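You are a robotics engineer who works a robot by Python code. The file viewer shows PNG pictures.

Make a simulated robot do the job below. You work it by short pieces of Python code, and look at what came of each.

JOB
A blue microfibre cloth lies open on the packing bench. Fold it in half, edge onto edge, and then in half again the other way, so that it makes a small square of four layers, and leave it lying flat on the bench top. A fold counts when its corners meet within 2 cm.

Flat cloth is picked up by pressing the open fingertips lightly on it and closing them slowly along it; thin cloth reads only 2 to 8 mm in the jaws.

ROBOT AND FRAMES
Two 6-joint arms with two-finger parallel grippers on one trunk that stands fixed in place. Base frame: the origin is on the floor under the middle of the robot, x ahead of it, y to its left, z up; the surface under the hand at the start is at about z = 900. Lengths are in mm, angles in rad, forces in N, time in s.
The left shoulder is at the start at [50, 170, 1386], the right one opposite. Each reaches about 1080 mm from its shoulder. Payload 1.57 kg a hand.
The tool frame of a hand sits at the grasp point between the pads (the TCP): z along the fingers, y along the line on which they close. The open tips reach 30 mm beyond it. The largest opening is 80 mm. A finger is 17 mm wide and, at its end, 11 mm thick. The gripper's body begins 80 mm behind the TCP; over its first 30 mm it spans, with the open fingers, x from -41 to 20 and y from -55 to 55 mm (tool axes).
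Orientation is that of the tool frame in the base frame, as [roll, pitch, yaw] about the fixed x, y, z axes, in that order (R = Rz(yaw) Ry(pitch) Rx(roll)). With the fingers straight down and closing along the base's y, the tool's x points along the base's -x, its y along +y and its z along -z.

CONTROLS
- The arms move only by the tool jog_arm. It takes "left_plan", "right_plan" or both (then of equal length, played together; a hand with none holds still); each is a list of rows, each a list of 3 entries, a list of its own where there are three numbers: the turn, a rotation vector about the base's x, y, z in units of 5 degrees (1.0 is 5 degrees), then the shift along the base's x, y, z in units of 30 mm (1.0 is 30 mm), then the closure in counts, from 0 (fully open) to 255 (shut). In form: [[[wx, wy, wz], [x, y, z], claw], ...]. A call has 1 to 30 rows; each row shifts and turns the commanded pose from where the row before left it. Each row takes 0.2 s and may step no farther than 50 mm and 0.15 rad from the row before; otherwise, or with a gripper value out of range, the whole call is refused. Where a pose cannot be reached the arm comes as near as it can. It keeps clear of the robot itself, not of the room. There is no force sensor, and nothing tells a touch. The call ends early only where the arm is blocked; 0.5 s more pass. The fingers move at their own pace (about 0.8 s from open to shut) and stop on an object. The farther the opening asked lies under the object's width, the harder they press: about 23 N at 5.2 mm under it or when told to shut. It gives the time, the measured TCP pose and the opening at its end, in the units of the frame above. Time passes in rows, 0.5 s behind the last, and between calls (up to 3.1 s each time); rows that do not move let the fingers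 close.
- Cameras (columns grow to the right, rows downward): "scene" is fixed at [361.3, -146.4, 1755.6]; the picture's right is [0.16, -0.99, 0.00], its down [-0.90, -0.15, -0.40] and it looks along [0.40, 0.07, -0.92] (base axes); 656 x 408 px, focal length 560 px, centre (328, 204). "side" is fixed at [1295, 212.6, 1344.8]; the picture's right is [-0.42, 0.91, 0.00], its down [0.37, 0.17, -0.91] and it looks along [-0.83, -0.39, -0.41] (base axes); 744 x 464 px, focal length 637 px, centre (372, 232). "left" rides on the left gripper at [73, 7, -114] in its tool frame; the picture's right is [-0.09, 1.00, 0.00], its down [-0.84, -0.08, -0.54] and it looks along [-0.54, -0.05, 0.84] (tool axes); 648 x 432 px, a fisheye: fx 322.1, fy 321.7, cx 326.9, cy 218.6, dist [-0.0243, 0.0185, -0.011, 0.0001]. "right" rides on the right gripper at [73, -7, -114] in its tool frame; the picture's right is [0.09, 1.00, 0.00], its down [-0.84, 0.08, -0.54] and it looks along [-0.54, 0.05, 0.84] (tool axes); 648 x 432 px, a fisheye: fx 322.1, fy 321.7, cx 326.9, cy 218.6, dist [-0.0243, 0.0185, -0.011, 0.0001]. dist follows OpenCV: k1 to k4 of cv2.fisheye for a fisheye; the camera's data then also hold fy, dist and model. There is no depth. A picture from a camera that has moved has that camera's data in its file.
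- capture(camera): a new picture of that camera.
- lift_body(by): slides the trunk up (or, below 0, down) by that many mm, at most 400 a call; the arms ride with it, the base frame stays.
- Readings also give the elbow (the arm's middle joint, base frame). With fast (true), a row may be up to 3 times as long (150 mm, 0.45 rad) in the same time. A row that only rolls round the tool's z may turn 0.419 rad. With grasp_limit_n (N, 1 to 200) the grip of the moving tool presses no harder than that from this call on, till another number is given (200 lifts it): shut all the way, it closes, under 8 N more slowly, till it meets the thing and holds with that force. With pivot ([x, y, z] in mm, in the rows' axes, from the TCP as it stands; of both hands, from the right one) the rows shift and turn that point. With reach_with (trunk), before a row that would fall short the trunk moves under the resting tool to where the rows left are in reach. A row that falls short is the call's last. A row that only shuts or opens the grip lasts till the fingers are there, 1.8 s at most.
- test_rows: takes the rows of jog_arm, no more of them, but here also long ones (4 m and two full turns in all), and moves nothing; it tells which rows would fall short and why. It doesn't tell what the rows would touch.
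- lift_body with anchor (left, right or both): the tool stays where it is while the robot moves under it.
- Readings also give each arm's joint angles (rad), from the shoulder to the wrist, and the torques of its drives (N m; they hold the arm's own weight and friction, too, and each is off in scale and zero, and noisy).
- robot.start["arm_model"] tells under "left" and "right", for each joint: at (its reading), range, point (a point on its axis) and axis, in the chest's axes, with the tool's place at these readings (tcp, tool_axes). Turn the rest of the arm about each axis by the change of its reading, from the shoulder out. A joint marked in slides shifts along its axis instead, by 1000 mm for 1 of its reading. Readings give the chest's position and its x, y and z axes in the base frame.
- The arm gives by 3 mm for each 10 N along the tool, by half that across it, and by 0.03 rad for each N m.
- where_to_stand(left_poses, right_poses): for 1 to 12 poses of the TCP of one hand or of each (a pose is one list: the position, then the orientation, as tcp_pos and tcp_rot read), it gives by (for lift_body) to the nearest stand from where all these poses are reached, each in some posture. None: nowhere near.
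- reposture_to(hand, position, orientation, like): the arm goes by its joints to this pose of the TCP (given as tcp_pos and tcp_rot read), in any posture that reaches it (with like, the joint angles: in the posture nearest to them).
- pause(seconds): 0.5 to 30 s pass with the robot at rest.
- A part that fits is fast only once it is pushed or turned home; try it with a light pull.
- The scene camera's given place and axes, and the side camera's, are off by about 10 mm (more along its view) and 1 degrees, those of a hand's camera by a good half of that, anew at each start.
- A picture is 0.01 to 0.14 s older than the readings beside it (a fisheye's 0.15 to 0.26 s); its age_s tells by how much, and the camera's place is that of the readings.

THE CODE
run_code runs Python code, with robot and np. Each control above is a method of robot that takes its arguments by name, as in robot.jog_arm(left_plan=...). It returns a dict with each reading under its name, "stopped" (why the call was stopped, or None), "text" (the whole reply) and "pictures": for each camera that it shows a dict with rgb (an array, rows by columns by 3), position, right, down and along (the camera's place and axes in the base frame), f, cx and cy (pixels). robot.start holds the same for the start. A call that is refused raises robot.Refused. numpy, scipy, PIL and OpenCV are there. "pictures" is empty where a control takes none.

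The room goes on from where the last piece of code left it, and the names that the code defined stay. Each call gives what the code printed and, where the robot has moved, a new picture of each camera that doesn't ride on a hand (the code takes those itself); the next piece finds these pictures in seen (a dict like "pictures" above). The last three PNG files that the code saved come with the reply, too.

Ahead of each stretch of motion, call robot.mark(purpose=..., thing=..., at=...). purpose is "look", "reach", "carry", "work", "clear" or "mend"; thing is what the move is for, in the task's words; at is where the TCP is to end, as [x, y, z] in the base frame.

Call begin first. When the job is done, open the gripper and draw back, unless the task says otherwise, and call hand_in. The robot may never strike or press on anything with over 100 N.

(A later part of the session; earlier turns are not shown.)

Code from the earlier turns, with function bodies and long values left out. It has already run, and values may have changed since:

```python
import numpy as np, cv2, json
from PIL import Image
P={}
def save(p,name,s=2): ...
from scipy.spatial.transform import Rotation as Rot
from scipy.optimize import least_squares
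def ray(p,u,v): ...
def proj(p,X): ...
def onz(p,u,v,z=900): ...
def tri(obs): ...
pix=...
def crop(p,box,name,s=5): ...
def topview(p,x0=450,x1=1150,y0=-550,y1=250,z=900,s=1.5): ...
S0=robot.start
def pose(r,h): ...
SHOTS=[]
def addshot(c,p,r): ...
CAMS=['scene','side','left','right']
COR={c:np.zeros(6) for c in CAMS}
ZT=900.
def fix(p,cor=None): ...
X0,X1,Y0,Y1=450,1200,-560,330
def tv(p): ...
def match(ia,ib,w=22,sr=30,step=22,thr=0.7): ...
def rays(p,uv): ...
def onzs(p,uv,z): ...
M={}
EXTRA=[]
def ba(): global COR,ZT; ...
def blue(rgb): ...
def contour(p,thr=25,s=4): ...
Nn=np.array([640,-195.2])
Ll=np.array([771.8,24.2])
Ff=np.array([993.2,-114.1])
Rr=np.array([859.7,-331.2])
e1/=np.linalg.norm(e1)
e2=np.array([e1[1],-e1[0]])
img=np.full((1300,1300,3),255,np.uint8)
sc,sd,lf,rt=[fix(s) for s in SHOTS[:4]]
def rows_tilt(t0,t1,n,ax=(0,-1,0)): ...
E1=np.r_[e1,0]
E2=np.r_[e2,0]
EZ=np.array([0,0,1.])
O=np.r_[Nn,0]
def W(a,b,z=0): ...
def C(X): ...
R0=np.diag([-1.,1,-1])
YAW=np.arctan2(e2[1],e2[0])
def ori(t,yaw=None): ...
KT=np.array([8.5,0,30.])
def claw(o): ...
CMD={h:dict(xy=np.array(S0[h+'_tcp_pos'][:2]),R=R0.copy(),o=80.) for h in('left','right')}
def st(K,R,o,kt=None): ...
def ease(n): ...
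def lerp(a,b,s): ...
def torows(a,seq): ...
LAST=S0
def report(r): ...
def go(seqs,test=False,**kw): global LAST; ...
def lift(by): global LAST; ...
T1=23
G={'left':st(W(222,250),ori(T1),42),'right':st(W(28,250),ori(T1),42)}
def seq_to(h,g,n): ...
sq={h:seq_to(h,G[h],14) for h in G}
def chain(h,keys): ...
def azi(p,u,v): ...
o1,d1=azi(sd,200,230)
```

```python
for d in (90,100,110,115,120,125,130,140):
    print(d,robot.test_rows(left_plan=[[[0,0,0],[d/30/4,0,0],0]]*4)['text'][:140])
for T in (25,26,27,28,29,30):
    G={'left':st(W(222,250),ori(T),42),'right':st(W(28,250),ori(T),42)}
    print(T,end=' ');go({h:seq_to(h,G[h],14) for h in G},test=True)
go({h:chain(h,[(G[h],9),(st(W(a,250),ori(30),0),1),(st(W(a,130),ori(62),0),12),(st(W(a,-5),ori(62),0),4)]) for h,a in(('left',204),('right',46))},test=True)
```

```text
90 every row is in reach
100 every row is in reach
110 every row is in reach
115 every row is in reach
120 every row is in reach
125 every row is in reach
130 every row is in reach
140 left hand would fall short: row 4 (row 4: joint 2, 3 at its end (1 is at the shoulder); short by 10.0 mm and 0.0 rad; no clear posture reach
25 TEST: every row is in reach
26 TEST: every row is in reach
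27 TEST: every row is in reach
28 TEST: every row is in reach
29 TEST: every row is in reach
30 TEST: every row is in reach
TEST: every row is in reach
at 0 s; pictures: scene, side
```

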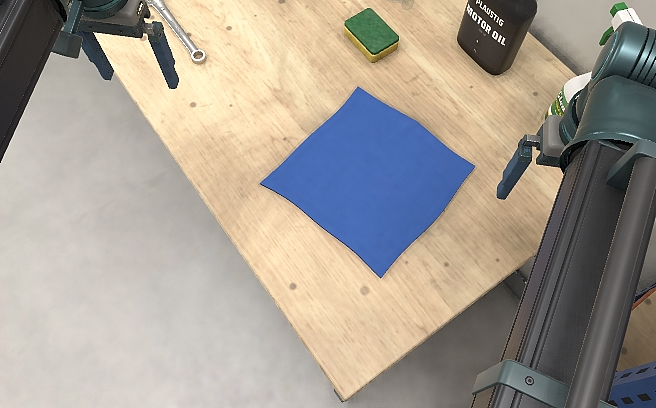

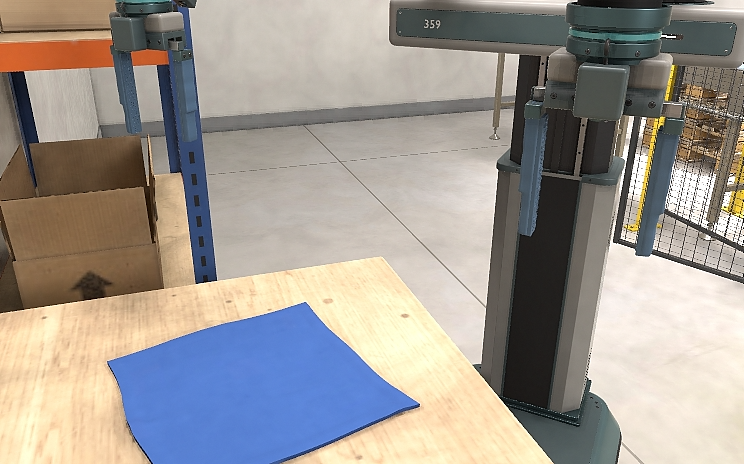

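```python
T1=27
G={'left':st(W(222,250),ori(T1),42),'right':st(W(28,250),ori(T1),42)}
robot.mark(purpose='reach',thing='far corners of the blue microfibre cloth',at=[*G['left']['xy'],932])
r=go({h:seq_to(h,G[h],14) for h in G})
def shots(cams=('left','right'),add=True):
    out={}
    for c in cams:
        rr=robot.capture(camera=c); p=rr['pictures'][c]
        if add: out[c]=addshot(c,p,rr if 'left_tcp_pos' in rr else LAST)
        else: out[c]=dict(p,cam=c)
    return out
A1=shots()
kz=min((pose(r,h)[0]+pose(r,h)[1]@KT)[2] for h in G)
r=lift(935-kz)
A2=shots()
save(A2['left'],'left.png');save(A2['right'],'right.png')
```

```text
t 3.4 stopped None chest [2.9, -1.6, 1384.5]
left tcp [ 964.9 -131.6 1186.1] K(cloth frame) [ 223.1  250.6 1155.5] tilt 26.93 y_z -0.0004 open 41.8 dz_w -2.25 xy err [1.1 0.6]
    q [-0.291, 0.0, 0.227, 0.237, 0.127, -1.115, -0.286] tau [0.21, -0.03, -0.51, -0.4, 0.16, 0.39, 0.03]
right tcp [ 863.7 -298.  1187.6] K(cloth frame) [  28.3  250.5 1157. ] tilt 26.87 y_z -0.0023 open 42.0 dz_w -0.66 xy err [ 0.7 -0. ]
    q [0.103, 0.0, 0.145, 0.185, -0.215, -1.148, 0.485] tau [-0.01, -0.05, -0.38, -0.52, -0.11, 0.36, -0.07]
t 6.2 stopped None chest [2.8, -0.3, 1165.3]
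left tcp [ 964.9 -131.9  966.3] K(cloth frame) [222.8 250.9 935.7] tilt 27.16 y_z -0.0014 open 41.8 dz_w -3.26 xy err [1.1 0.3]
    q [-0.291, 0.0, 0.229, 0.236, 0.129, -1.112, -0.286] tau [-0.49, -0.02, 0.02, 0.08, 0.16, 0.35, 0.02]
right tcp [ 863.5 -296.6  966.1] K(cloth frame) [ 29.4 249.6 935.5] tilt 26.87 y_z -0.0023 open 42.0 dz_w -2.96 xy err [0.5 1.4]
    q [0.103, 0.0, 0.145, 0.185, -0.216, -1.147, 0.485] tau [-0.38, -0.05, -0.05, -0.25, -0.15, 0.32, 0.02]
at 6 s; pictures: scene, side, left.png, right.png
```

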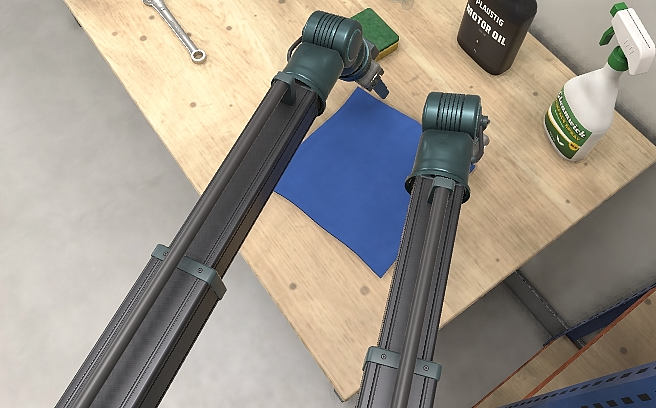

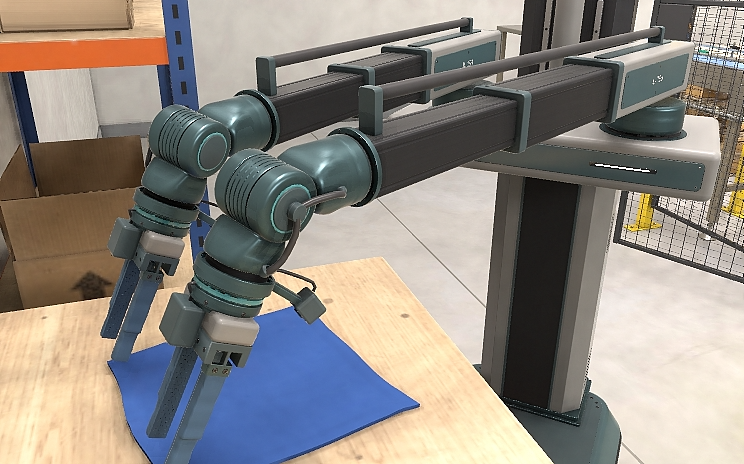

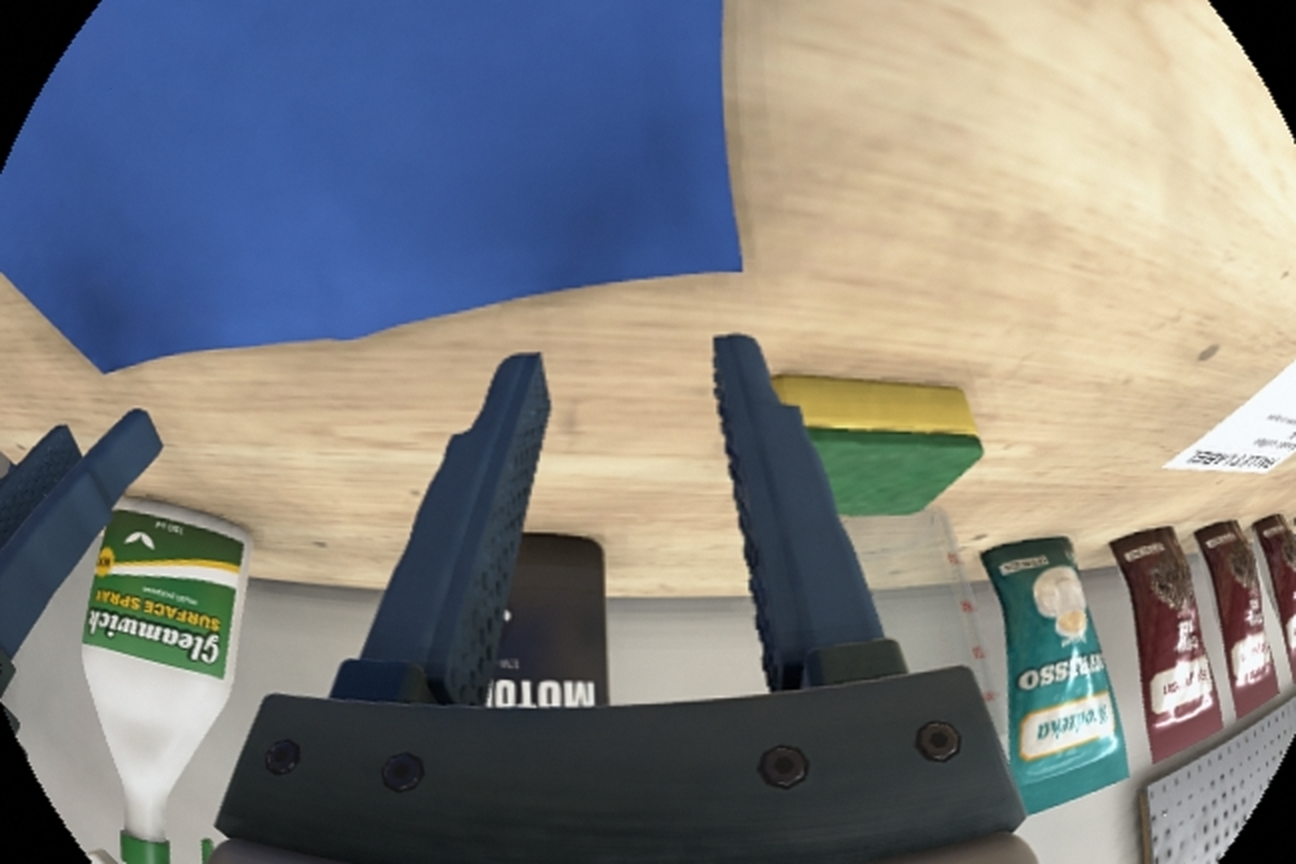

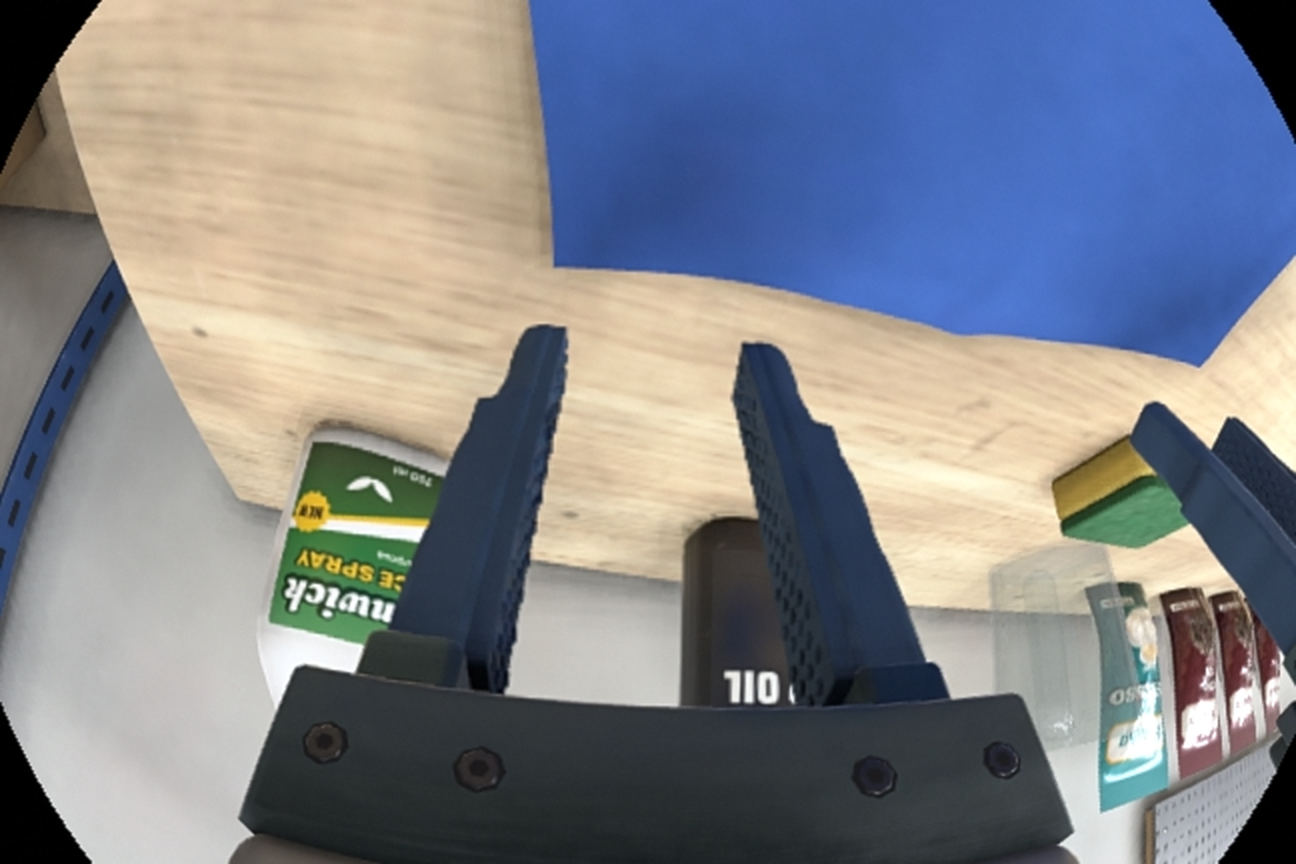

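```python
np.set_printoptions(precision=2,suppress=True)
def toolpt(i,v): return SHOTS[i]['tcp']+SHOTS[i]['R']@np.array(v,float)
tips=[(2,(469,361),-39.9),(2,(789,331),39.9),(6,(541,352),-20.9),(6,(715,336),20.9),(3,(491,323),-40),(3,(814,350),40),(7,(566,326),-21),(7,(743,343),21)]
for i,UV,y in tips:
    uv=(np.array(UV)-0.5)/2
    print(i,uv,proj(fix(SHOTS[i]),toolpt(i,[8.5,y,30]))[0])
for pr in [(0,4),(0,5),(0,6),(0,7),(2,4),(3,5),(4,6),(5,7),(4,5),(3,7),(2,6)]:
    M[pr]=match(*pr,sr=10,thr=0.7,w=16,step=16)
print({k:len(v) for k,v in M.items()}); ba()
for pr in [(0,4),(0,5),(0,6),(0,7),(2,4),(3,5),(4,6),(5,7),(4,5),(3,7),(2,6)]:
    M[pr]=match(*pr,sr=5,thr=0.7,w=16,step=16)
print({k:len(v) for k,v in M.items()}); ba()
for i,UV,y in tips:
    uv=(np.array(UV)-0.5)/2
    print(i,uv,proj(fix(SHOTS[i]),toolpt(i,[8.5,y,30]))[0])
h2=lambda U,V:((U-.5)/2,(V-.5)/2)
f6,f7=fix(SHOTS[6]),fix(SHOTS[7])
for nm,a,b in(('F',(742,271),(1200,367)),('R',(104,374),(554,266))):
    X,e=tri([(f6,*h2(*a)),(f7,*h2(*b))]);print(nm,C(X),e, C(onz(f6,*h2(*a),ZT+3)),C(onz(f7,*h2(*b),ZT+3)))
```

```text
2 [234.25 180.25] [243.16 179.67]
2 [394.25 165.25] [402.39 164.49]
6 [270.25 175.75] [279.53 179.27]
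6 [357.25 167.75] [364.   171.36]
3 [245.25 161.25] [238.14 164.11]
3 [406.75 174.75] [399.87 176.42]
7 [282.75 162.75] [281.24 165.5 ]
7 [371.25 171.25] [367.29 172.43]
{(0, 1): 99, (0, 2): 228, (0, 3): 164, (1, 3): 96, (1, 2): 75, (2, 3): 127, (0, 4): 231, (0, 5): 280, (0, 6): 99, (0, 7): 85, (2, 4): 243, (3, 5): 172, (4, 6): 11, (5, 7): 58, (4, 5): 264, (3, 7): 108, (2, 6): 52}
ZT 892.55 +- 2.5 [0.14, 0.24, 0.48, 0.55, 0.49, 0.62, 0.7, 0.55, 1.42, 0.6, 0.79, 0.5, 1.7, 0.6, 0.76, 0.52, 1.4]
scene [14.45 -9.36  6.92] [0.37, 0.34, 0.43]
side [-0.33  2.55  0.74] [0.25, -0.47, -0.45]
left [-1.57  0.07  3.82] [0.31, 0.54, 0.29]
right [-7.98 -1.69  5.3 ] [-0.57, 0.62, 0.18]
{(0, 1): 99, (0, 2): 228, (0, 3): 164, (1, 3): 96, (1, 2): 75, (2, 3): 127, (0, 4): 236, (0, 5): 284, (0, 6): 188, (0, 7): 111, (2, 4): 242, (3, 5): 182, (4, 6): 107, (5, 7): 126, (4, 5): 264, (3, 7): 132, (2, 6): 143}
ZT 889.34 +- 2.92 [0.19, 0.41, 0.55, 0.77, 0.65, 0.69, 0.89, 0.59, 0.37, 0.42, 1.04, 0.59, 1.3, 0.44, 1.09, 0.54, 0.26]
scene [16.2  -7.05  7.37] [0.44, 0.32, 0.49]
side [-2.61  5.29  0.1 ] [0.27, -0.4, -0.43]
left [-2.56 -0.62  5.36] [0.29, 0.58, 0.32]
right [-9.32 -4.09  7.28] [-0.69, 0.55, 0.28]
2 [234.25 180.25] [244.61 179.83]
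2 [394.25 165.25] [409.54 164.72]
6 [270.25 175.75] [282.43 179.53]
6 [357.25 167.75] [370.02 171.65]
3 [245.25 161.25] [257.04 168.05]
3 [406.75 174.75] [424.1  181.81]
7 [282.75 162.75] [302.75 169.85]
7 [371.25 171.25] [391.48 177.59]
F [249.96 266.81 896.06] [0.2, 0.2] [250.57 270.36 892.34] [256.9  270.85 892.34]
R [ -9.8  268.98 894.25] [0.3, 0.3] [-13.51 271.33 892.34] [-10.08 270.55 892.34]
at 6 s; pictures: none, as the robot has not moved
```

```python
PS={}; TIP=np.array([8.5,0,30.])
def fix(p,cor=None,ps=None):
    cor=COR if cor is None else cor; ps=PS if ps is None else ps
    q=dict(p); k=cor[p['cam']]
    A=np.array([p['right'],p['down'],p['along']],float).T
    U,_,Vt=np.linalg.svd(A);A=U@Vt
    pos=np.array(p['position'])+A@k[:3]
    B=A@Rot.from_rotvec(k[3:]).as_matrix()
    if p.get('id') in ps:
        e=ps[p['id']];D=Rot.from_rotvec(e[3:]).as_matrix()
        pos=p['tcp']+e[:3]+D@(pos-p['tcp']);B=D@B
    q['position']=pos;q['right'],q['down'],q['along']=B.T
    return q
_add=addshot
def addshot(c,p,r):
    d=_add(c,p,r); d['id']=len(SHOTS)-1; return d
for i,s in enumerate(SHOTS): s['id']=i
def ba(sp=0.7,sr=0.003,maxn=80):
    global COR,ZT,PS,TIP
    ids=sorted({i for pr,m in M.items() if len(m) for i in pr if 'tcp' in SHOTS[i]})
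    MM={k:m[np.linspace(0,len(m)-1,min(len(m),maxn)).astype(int)] for k,m in M.items() if len(m)}
    def un(x): return {c:x[6*i:6*i+6] for i,c in enumerate(CAMS)},x[24],x[25:28],{i:x[28+6*n:34+6*n] for n,i in enumerate(ids)}
    def f(x,parts=False):
        cor,z,tp,ps=un(x);r=[];F={i:fix(SHOTS[i],cor,ps) for i in set(ids)|{0,1}}
        for (a,b),m in MM.items():
            r.append(((onzs(F[a],m[:,:2],z)-onzs(F[b],m[:,2:],z))[:,:2]/0.5).ravel())
        t=[]
        for i,UV,y in tips:
            t+=list((proj(fix(SHOTS[i],cor,{}),toolpt(i,[tp[0],y+np.sign(y)*tp[1],tp[2]]))[0]-(np.array(UV)-.5)/2)/0.7)
        r.append(np.array(t))
        if parts: return r
        r=np.concatenate(r); r=np.sign(r)*np.sqrt(2*(np.sqrt(1+r*r)-1))
        pr=[]
        for c in CAMS:
            s=1 if c in('scene','side') else 0.55
            pr+=list(cor[c]/(s*np.array([7,7,12,.012,.012,.012])))
        pr.append((z-900)/8); pr+=list((tp-[8.5,0,30])/[1,1,1])
        for i in ids: pr+=list(ps[i]/np.array([sp]*3+[sr]*3))
        return np.r_[r,pr]
    x=np.r_[np.concatenate([COR[c] for c in CAMS]),ZT,TIP,np.concatenate([PS.get(i,np.zeros(6)) for i in ids])]
    s=least_squares(f,x,x_scale=np.r_[([1]*3+[.002]*3)*4,1,1,1,1,([1]*3+[.002]*3)*len(ids)],max_nfev=25)
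    COR,ZT,TIP,PS=un(s.x)
    print('ZT',round(ZT,2),'+-',np.sqrt(np.linalg.inv(s.jac.T@s.jac)[24,24]).round(2),'tip',TIP,[round(float(np.median(abs(r))),2) for r in f(s.x,True)])
    for c in CAMS: print(c,COR[c][:3],np.degrees(COR[c][3:]).round(2).tolist())
    for i in ids: print(i,SHOTS[i]['cam'],PS[i][:3],PS[i][3:]*1000)
COR={c:np.zeros(6) for c in CAMS};ZT=900.
ba()
for pr in list(M): M[pr]=match(*pr,sr=6,thr=0.75,w=16,step=16)
ba()
f6,f7=fix(SHOTS[6]),fix(SHOTS[7])
for nm,a,b in(('F',(742,271),(1200,367)),('R',(104,374),(554,266))):
    X,e=tri([(f6,*h2(*a)),(f7,*h2(*b))]);print(nm,C(X),e, C(onz(f6,*h2(*a),ZT+3)),C(onz(f7,*h2(*b),ZT+3)))
```

```text
ZT 898.15 +- 1.14 tip [ 7.92  0.75 29.98] [0.15, 0.21, 0.22, 0.15, 0.16, 0.22, 0.22, 0.17, 0.19, 0.33, 0.29, 0.21, 0.29, 0.33, 0.17, 0.33, 0.3, 1.08]
scene [  7.12 -11.05   3.27] [0.48, 0.38, 0.47]
side [ 4.31 -1.68 -4.35] [0.23, -0.37, -0.47]
left [ 4.21  1.55 -1.45] [0.1, 0.49, 0.34]
right [-1.43  0.81  0.19] [-0.69, 0.56, 0.13]
2 left [ 0.33  1.04 -0.28] [0.96 0.28 0.56]
3 right [ 0.12 -0.64 -0.08] [1.86 0.31 0.49]
4 left [-0.53 -0.92 -1.98] [ 0.08 -1.18 -1.34]
5 right [ 0.56  0.22 -1.06] [-0.13 -1.72  0.14]
6 left [-0.14  0.44  2.24] [0.91 0.57 0.93]
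7 right [-0.45 -0.12  1.11] [-0.36 -1.09 -0.29]
ZT 898.01 +- 1.14 tip [ 7.93  0.74 30.01] [0.16, 0.23, 0.22, 0.16, 0.22, 0.27, 0.19, 0.15, 0.15, 0.26, 0.26, 0.18, 0.21, 0.25, 0.16, 0.28, 0.24, 1.1]
scene [  7.15 -10.78   3.15] [0.49, 0.38, 0.46]
side [ 4.42 -1.63 -4.45] [0.23, -0.38, -0.47]
left [ 4.23  1.45 -1.43] [0.09, 0.49, 0.34]
right [-1.47  0.83  0.19] [-0.68, 0.56, 0.13]
2 left [ 0.34  1.09 -0.25] [1.04 0.53 0.55]
3 right [ 0.09 -0.66 -0.07] [1.81 0.22 0.46]
4 left [-0.44 -0.84 -1.92] [ 0.02 -0.81 -1.57]
5 right [ 0.62  0.25 -1.  ] [-0.3  -1.61  0.03]
6 left [-0.22  0.39  2.14] [ 0.79 -0.04  1.13]
7 right [-0.48 -0.21  1.07] [-0.13 -1.09 -0.18]
F [256.74 261.75 904.67] [0.1, 0.1] [257.35 265.55 901.01] [263.29 265.42 901.01]
R [ -2.46 264.41 902.71] [0.2, 0.2] [ -5.67 266.4  901.01] [ -2.72 265.92 901.01]
at 6 s; pictures: none, as the robot has not moved
```

```python
robot.mark(purpose='reach',thing='far corners of the blue microfibre cloth',at=[*G['left']['xy'],930])
r=lift(-36)
def taus(n=6):
    T={h:[] for h in('left','right')}
    for i in range(n):
        rr=robot.capture(camera='side')
        for h in T:
            if h+'_joint torques' in rr: T[h].append(rr[h+'_joint torques'])
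    for h in T: print(h,np.mean(T[h],0) if T[h] else None)
    return rr
rr=taus(3);print(rr.keys())
A3=shots()
def both(A,box=(200,90,450,260),s=4,name='a.png'):
    ims=[Image.fromarray(A[h]['rgb']).crop(box) for h in('left','right')]
    w,hh=ims[0].size;im=Image.new('RGB',(w,2*hh))
    for i,x in enumerate(ims): im.paste(x,(0,i*hh))
    im.resize((w*s,2*hh*s),Image.BICUBIC).save(name)
both(A3)
crop(rr['pictures']['side'],(60,280,340,464),'b.png',4)
```

```text
t 7.2 stopped None chest [0.3, -0.6, 1128.9]
left tcp [ 963.5 -130.6  932.9] K(cloth frame) [223.22 249.08 902.34] tilt 27.27 y_z 0.0005 open 41.9 dz_w -0.46 xy err [-0.27  1.6 ]
    q [-0.291, 0.0, 0.229, 0.236, 0.131, -1.112, -0.288] tau [0.82, -0.04, 1.57, 1.83, -0.13, -0.27, -0.05]
right tcp [ 862.1 -296.8  932.8] K(cloth frame) [ 28.42 248.76 902.24] tilt 27.27 y_z -0.0041 open 42.1 dz_w -0.56 xy err [-0.91  1.18]
    q [0.103, 0.0, 0.145, 0.185, -0.218, -1.143, 0.485] tau [-0.3, -0.06, -0.34, -0.7, 0.26, -0.75, -0.03]
left None
right None
dict_keys(['stopped', 'text', 'taken', 'pictures'])
at 7 s; pictures: scene, side, a.png, b.png
```

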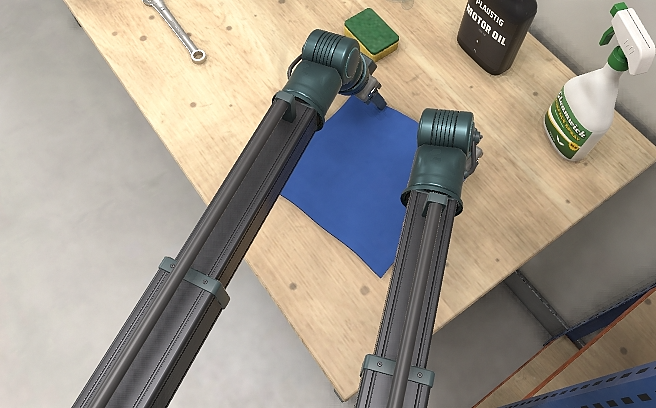

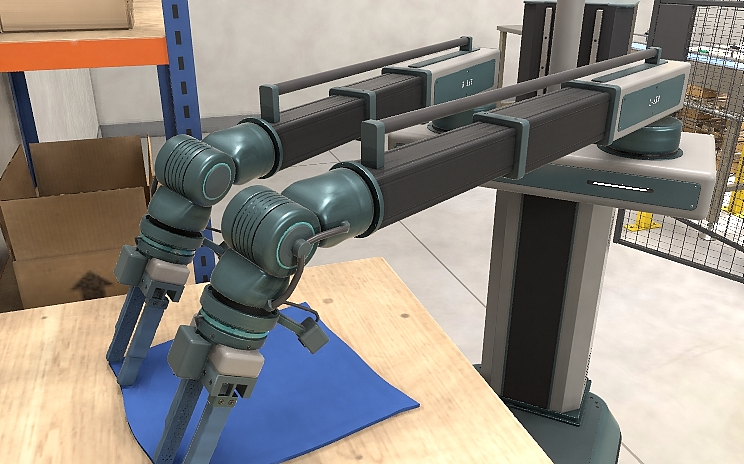

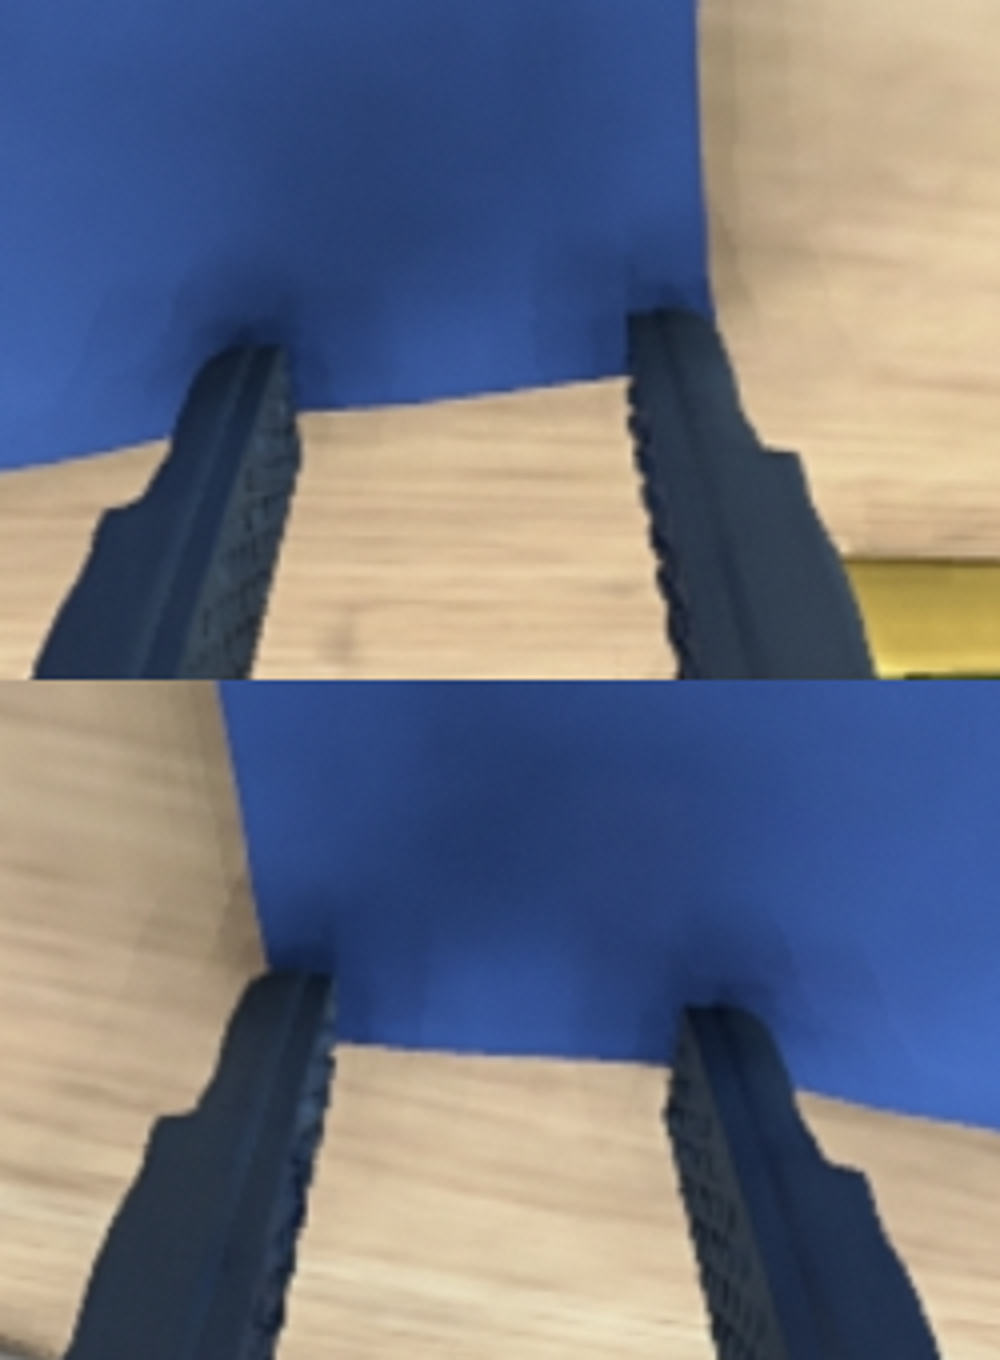

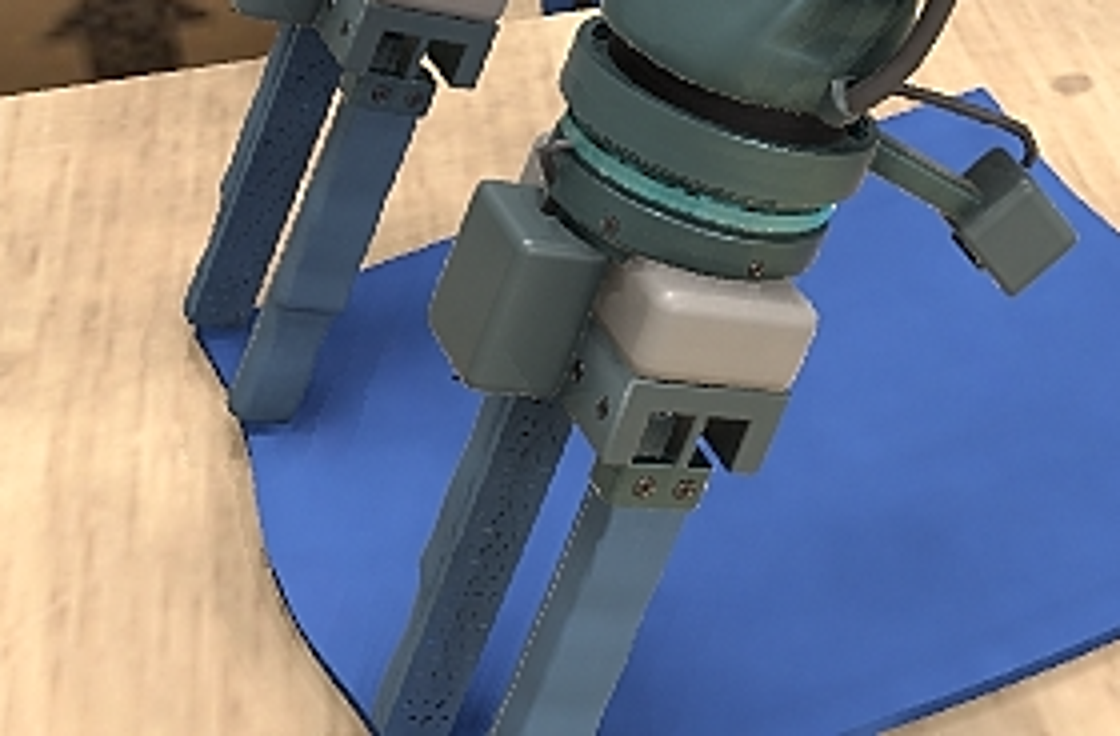

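```python
robot.mark(purpose='work',thing='pinch the far corners of the cloth',at=[*(CMD['left']['xy']-16*e1),931])
sq={}
os_=[38,34,30,26,22,18,14,10,6,0,0,0]
for h,sg in(('left',-1),('right',1)):
    a=CMD[h]
    sq[h]=[dict(xy=a['xy']+sg*e1*16*min(1,(42-o)/36),R=a['R'],o=o) for o in os_]
r=go(sq)
A4=shots(('left','right','side'),add=False)
both(A4)
crop(A4['side'],(60,280,340,464),'b.png',4)
```

```text
t 14.5 stopped None chest [-0.0, -0.4, 1128.7]
left tcp [ 956.6 -142.7  933.1] K(cloth frame) [209.44 249.5  902.55] tilt 27.33 y_z 0.0041 open 7.9 dz_w -0.16 xy err [1.14 3.17]
    q [-0.307, 0.0, 0.227, 0.234, 0.115, -1.108, -0.264] tau [-2.02, -0.04, -0.31, -0.36, 0.33, -0.68, 0.01]
right tcp [ 870.  -284.   932.6] K(cloth frame) [ 43.55 248.86 902.04] tilt 27.27 y_z -0.0014 open 6.3 dz_w -0.56 xy err [-1.32  0.31]
    q [0.084, 0.0, 0.148, 0.188, -0.225, -1.148, 0.506] tau [-1.05, -0.05, 1.35, 2.61, 0.57, -0.28, 0.01]
at 15 s; pictures: scene, side, a.png, b.png
```

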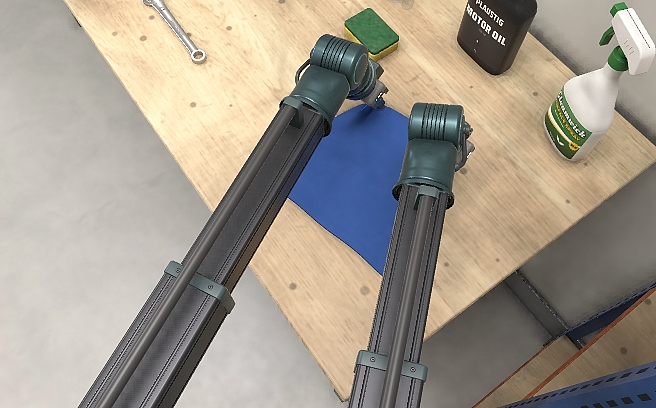

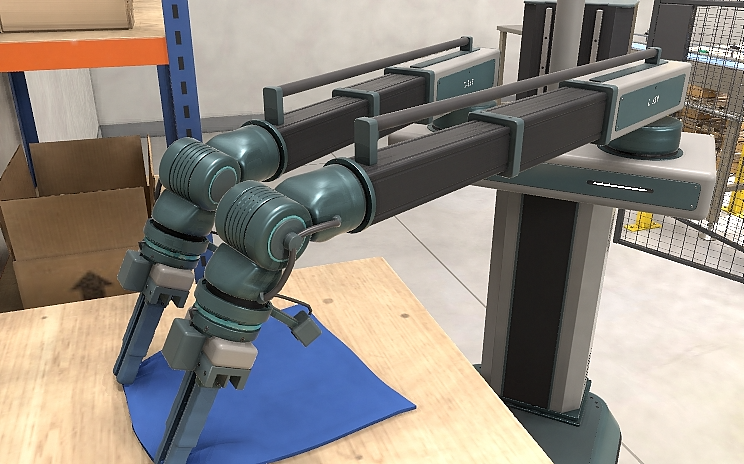

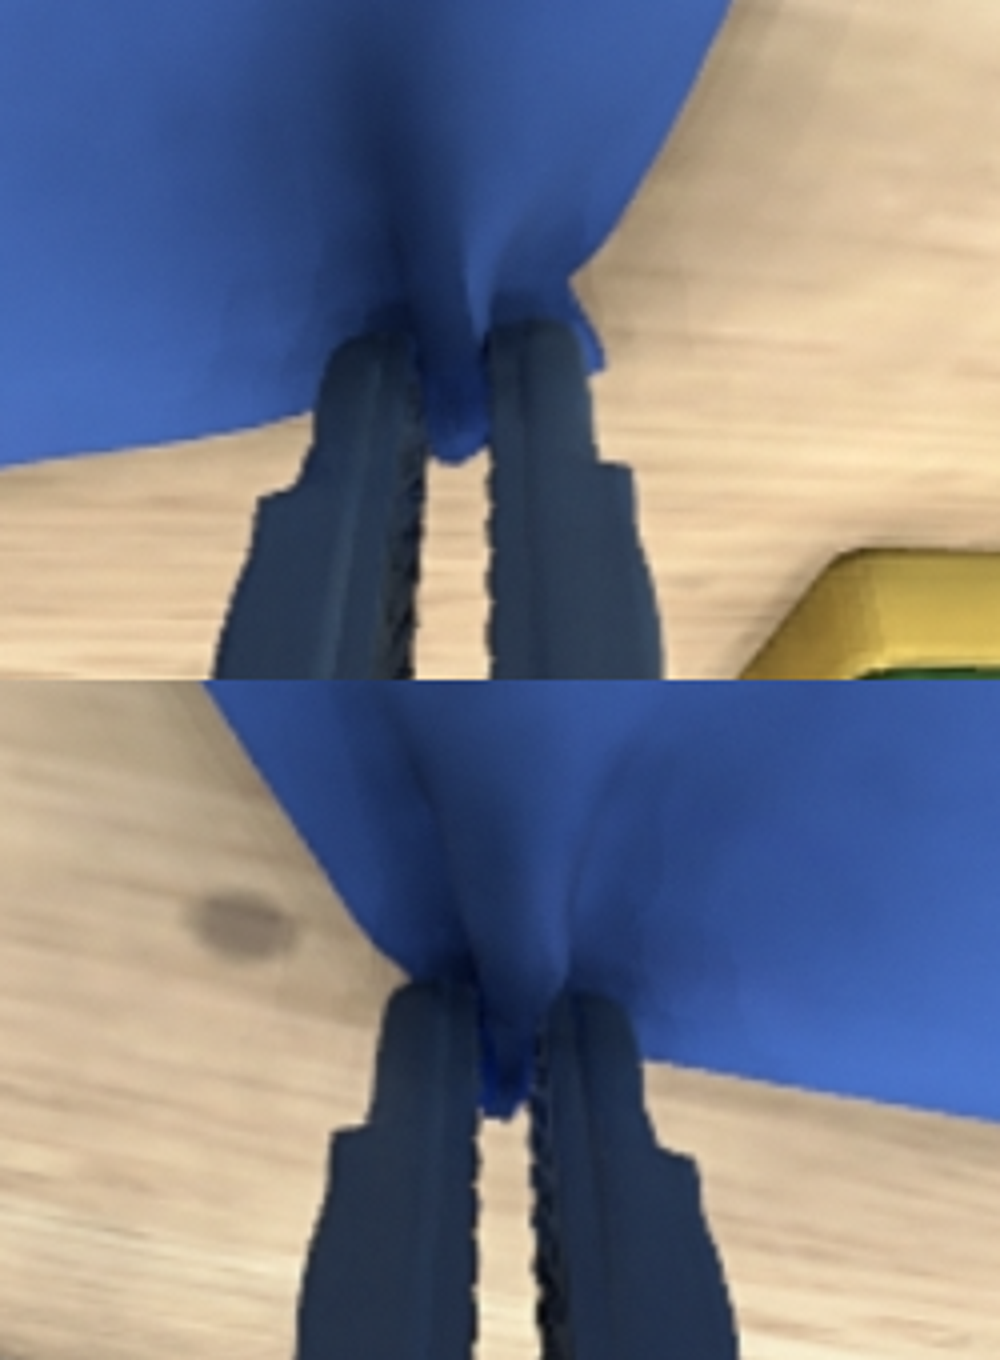

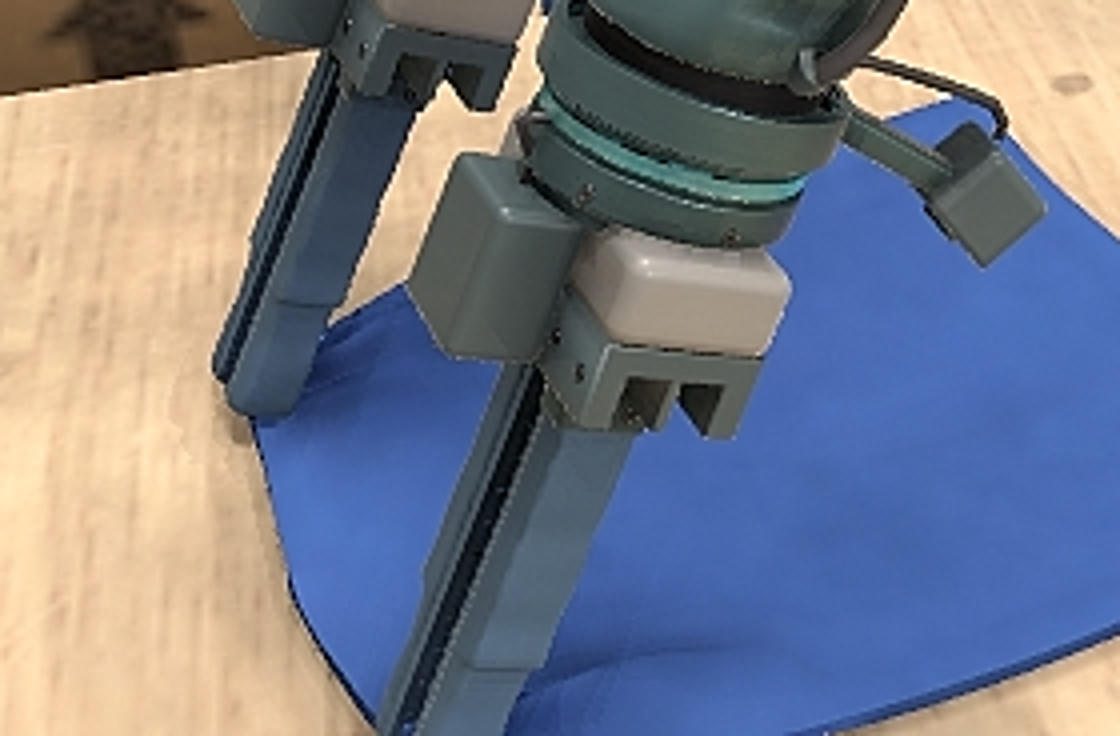

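```python
robot.mark(purpose='work',thing='first fold of the cloth',at=[*st(W(206,125),ori(58),0)['xy'],1030])
r=lift(22)
A5=shots(('left','right','side'),add=False)
if min(r['left_opening'],r['right_opening'])>2:
    def kz_of(t): t=np.radians(t); return -250*np.cos(t)-8.5*np.sin(t)
    ts=np.linspace(T1,58,200); zs=kz_of(ts)-kz_of(T1)
    sq={}
    for h,a in(('left',206),('right',44)):
        sq[h]=[]
        for s in ease(16):
            ph=s*np.pi/2
            z=zs[-1]*np.sin(ph); u=125*(0.65*(1-np.cos(ph))+0.35*s)
            sq[h].append(st(W(a,250-u),ori(np.interp(z,zs,ts)),0))
    r=go(sq)
    A6=shots(('left','right','side'),add=False)
    both(A6,box=(0,0,648,432),s=2)
    crop(A5['side'],(60,280,440,464),'b.png',3)
```

```text
t 15.6 stopped None chest [2.6, -0.6, 1150.6]
left tcp [ 956.4 -143.7  952.2] K(cloth frame) [208.41 249.64 921.6 ] tilt 26.93 y_z 0.0023 open 7.7 dz_w -2.26 xy err [0.94 2.17]
    q [-0.311, 0.0, 0.227, 0.234, 0.115, -1.112, -0.264] tau [0.33, -0.03, -0.19, -0.18, 0.09, 0.44, -0.01]
right tcp [ 871.2 -284.3  953.1] K(cloth frame) [ 44.   249.86 922.5 ] tilt 26.93 y_z 0.0014 open 4.5 dz_w -1.36 xy err [-0.12  0.01]
    q [0.084, 0.0, 0.148, 0.188, -0.222, -1.15, 0.506] tau [-0.28, -0.06, -0.31, -0.52, -0.2, 0.33, 0.02]
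t 19.8 stopped None chest [0.6, 0.3, 1150.7]
left tcp [ 836.4  -70.5 1032.9] K(cloth frame) [ 208.55  124.02 1009.81] tilt 58.04 y_z -0.0008 open 7.7 dz_w -1.35 xy err [0.48 2.71]
    q [-0.227, 0.0, 0.119, 0.126, 0.468, -0.634, -0.559] tau [-0.02, -0.03, 0.03, 0.03, 0.26, 0.69, 0.0]
right tcp [ 748.8 -211.5 1033.2] K(cloth frame) [  42.57  122.35 1010.07] tilt 57.93 y_z -0.0030 open 4.5 dz_w -0.68 xy err [-2.98  0.15]
    q [-0.103, 0.0, 0.051, 0.091, -0.768, -0.829, 0.958] tau [0.49, -0.05, -0.18, 0.2, -0.45, 0.48, -0.06]
at 20 s; pictures: scene, side, a.png, b.png
```

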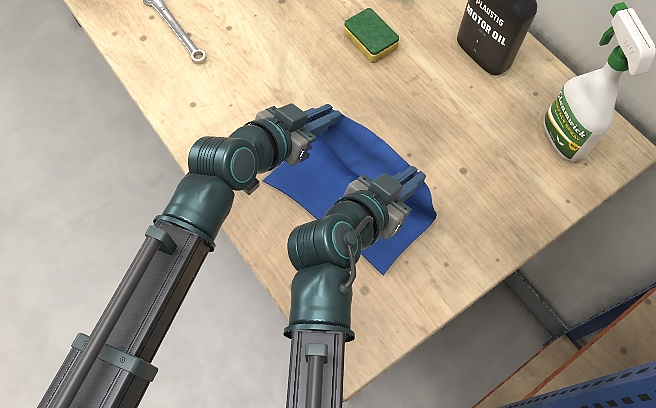

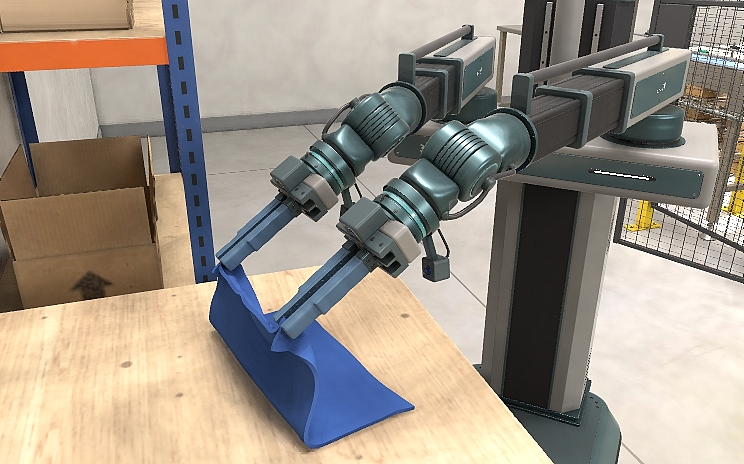

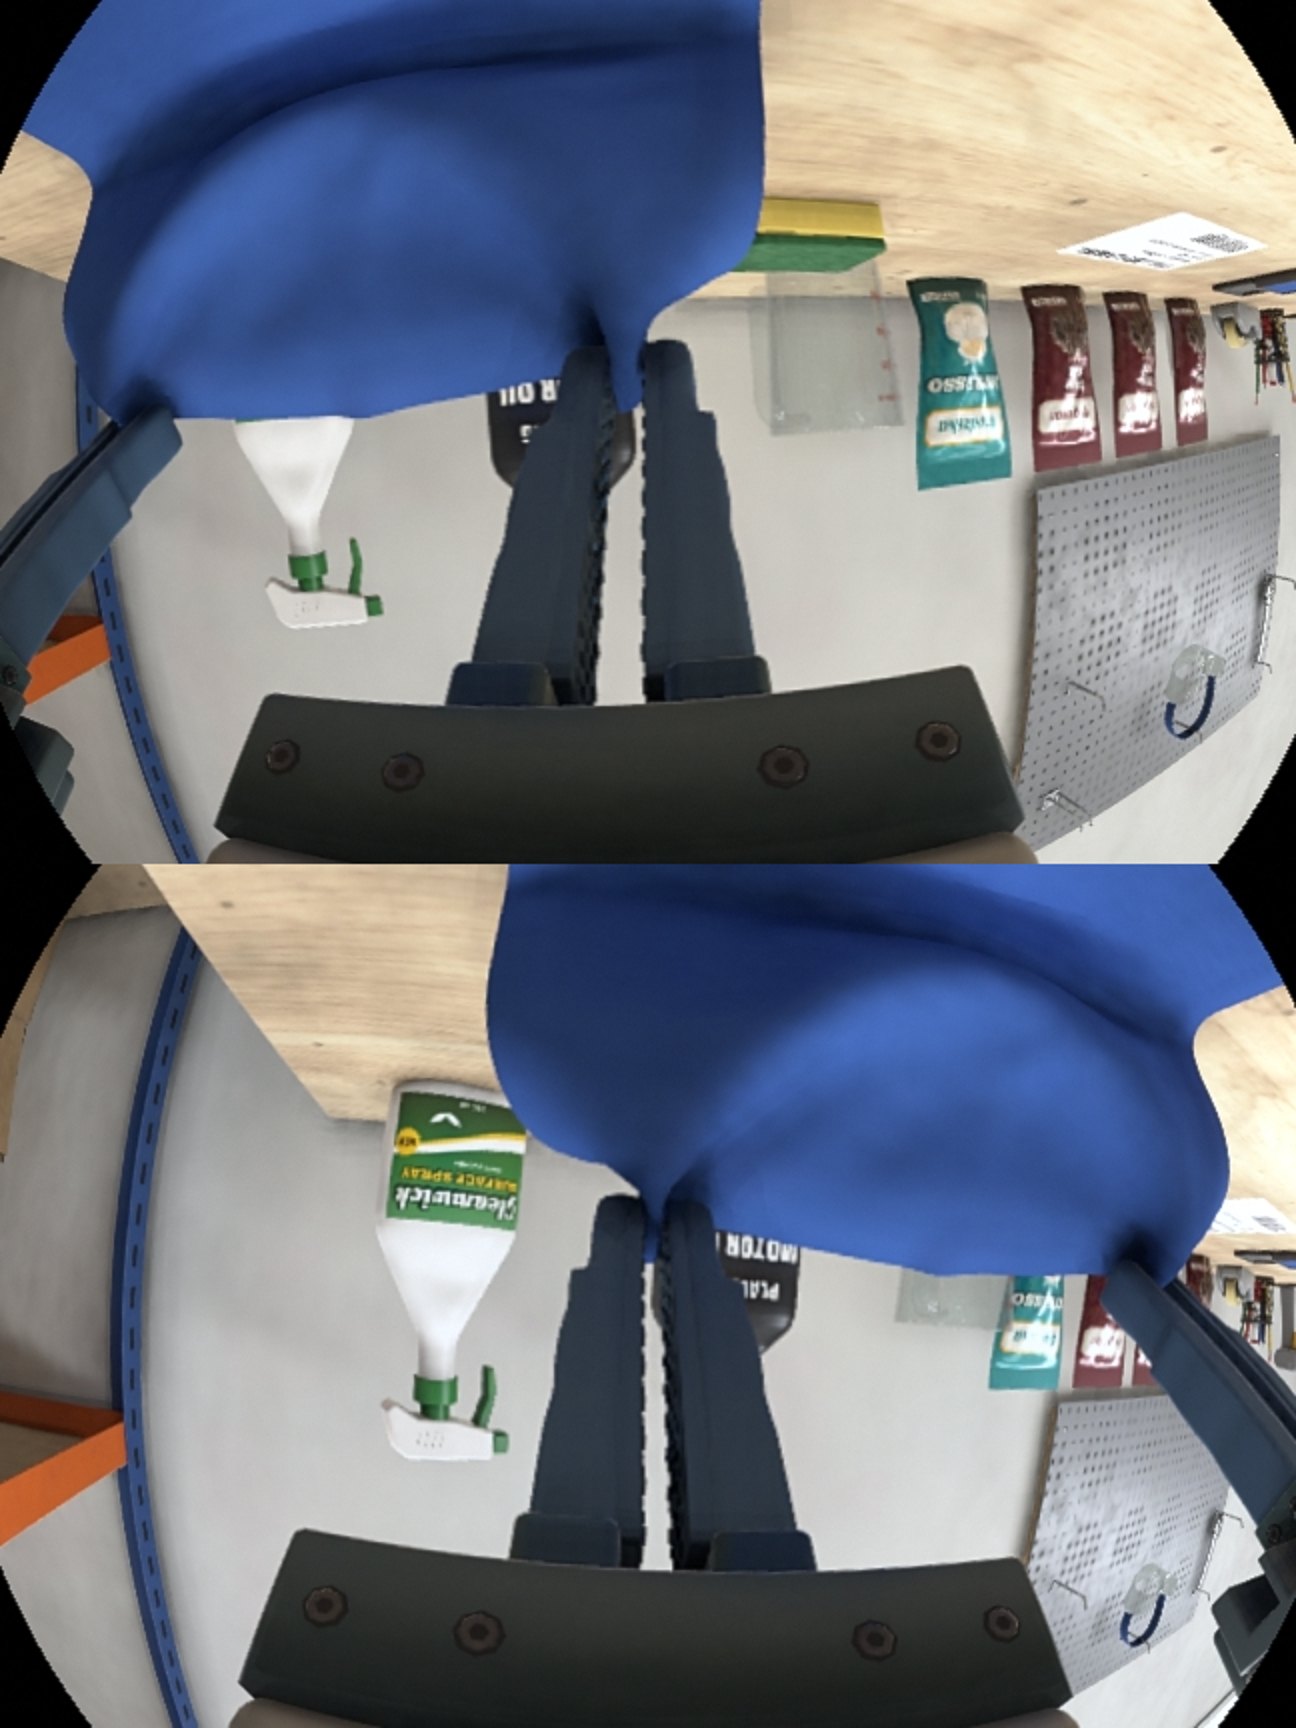

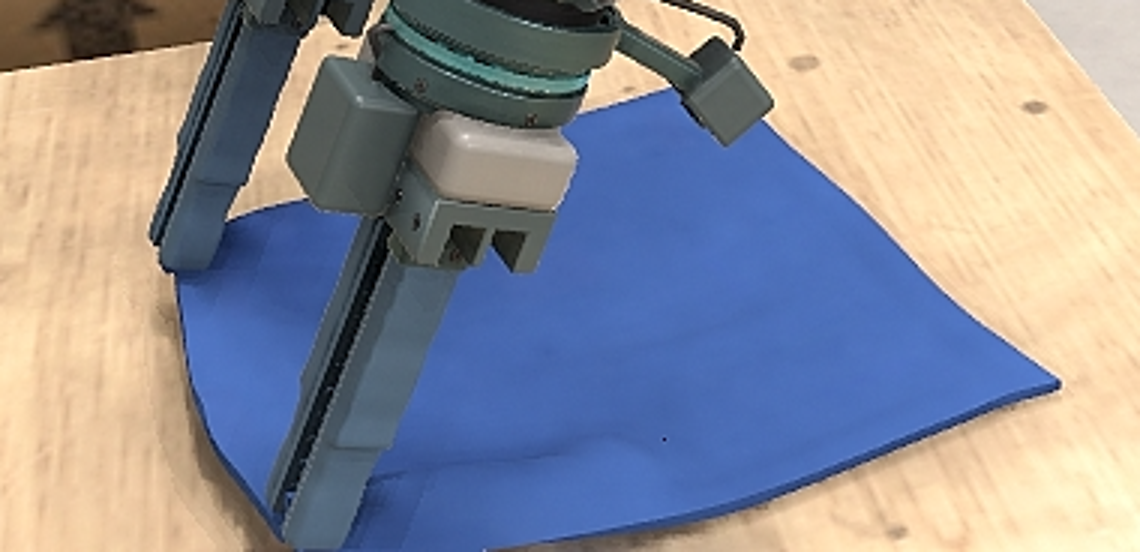

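```python
def S(c,add=False): return fix(dict(seen[c],cam=c))
crop(seen['side'],(180,230,440,464),'a.png',5)
crop(seen['scene'],(240,90,460,290),'b.png',5)
ZC=902.5
print('L',C(onz(S('side'),414.5,407,ZC)),C(onz(S('scene'),263,181,ZC)),'N',C(onz(S('scene'),384,275,ZC)))
print('L0',C(onz(S('side'),420,404.5,ZC)),C(onz(S('scene'),260,184,ZC)),'N0',C(onz(S('scene'),381,277.5,ZC)))
print('fold',C(onz(S('side'),308,448,ZC-3)),C(onz(S('scene'),436,215,ZC+8)))
```

```text
L [261.15   7.21 902.5 ] [256.78   6.36 902.5 ] N [ -2.45   7.99 902.5 ]
L0 [261.05  -0.22 902.5 ] [256.8   -1.11 902.5 ] N0 [ -1.34   1.7  902.5 ]
fold [251.05 130.12 899.5 ] [ -5.96 141.57 910.5 ]
at 20 s; pictures: a.png, b.png
```

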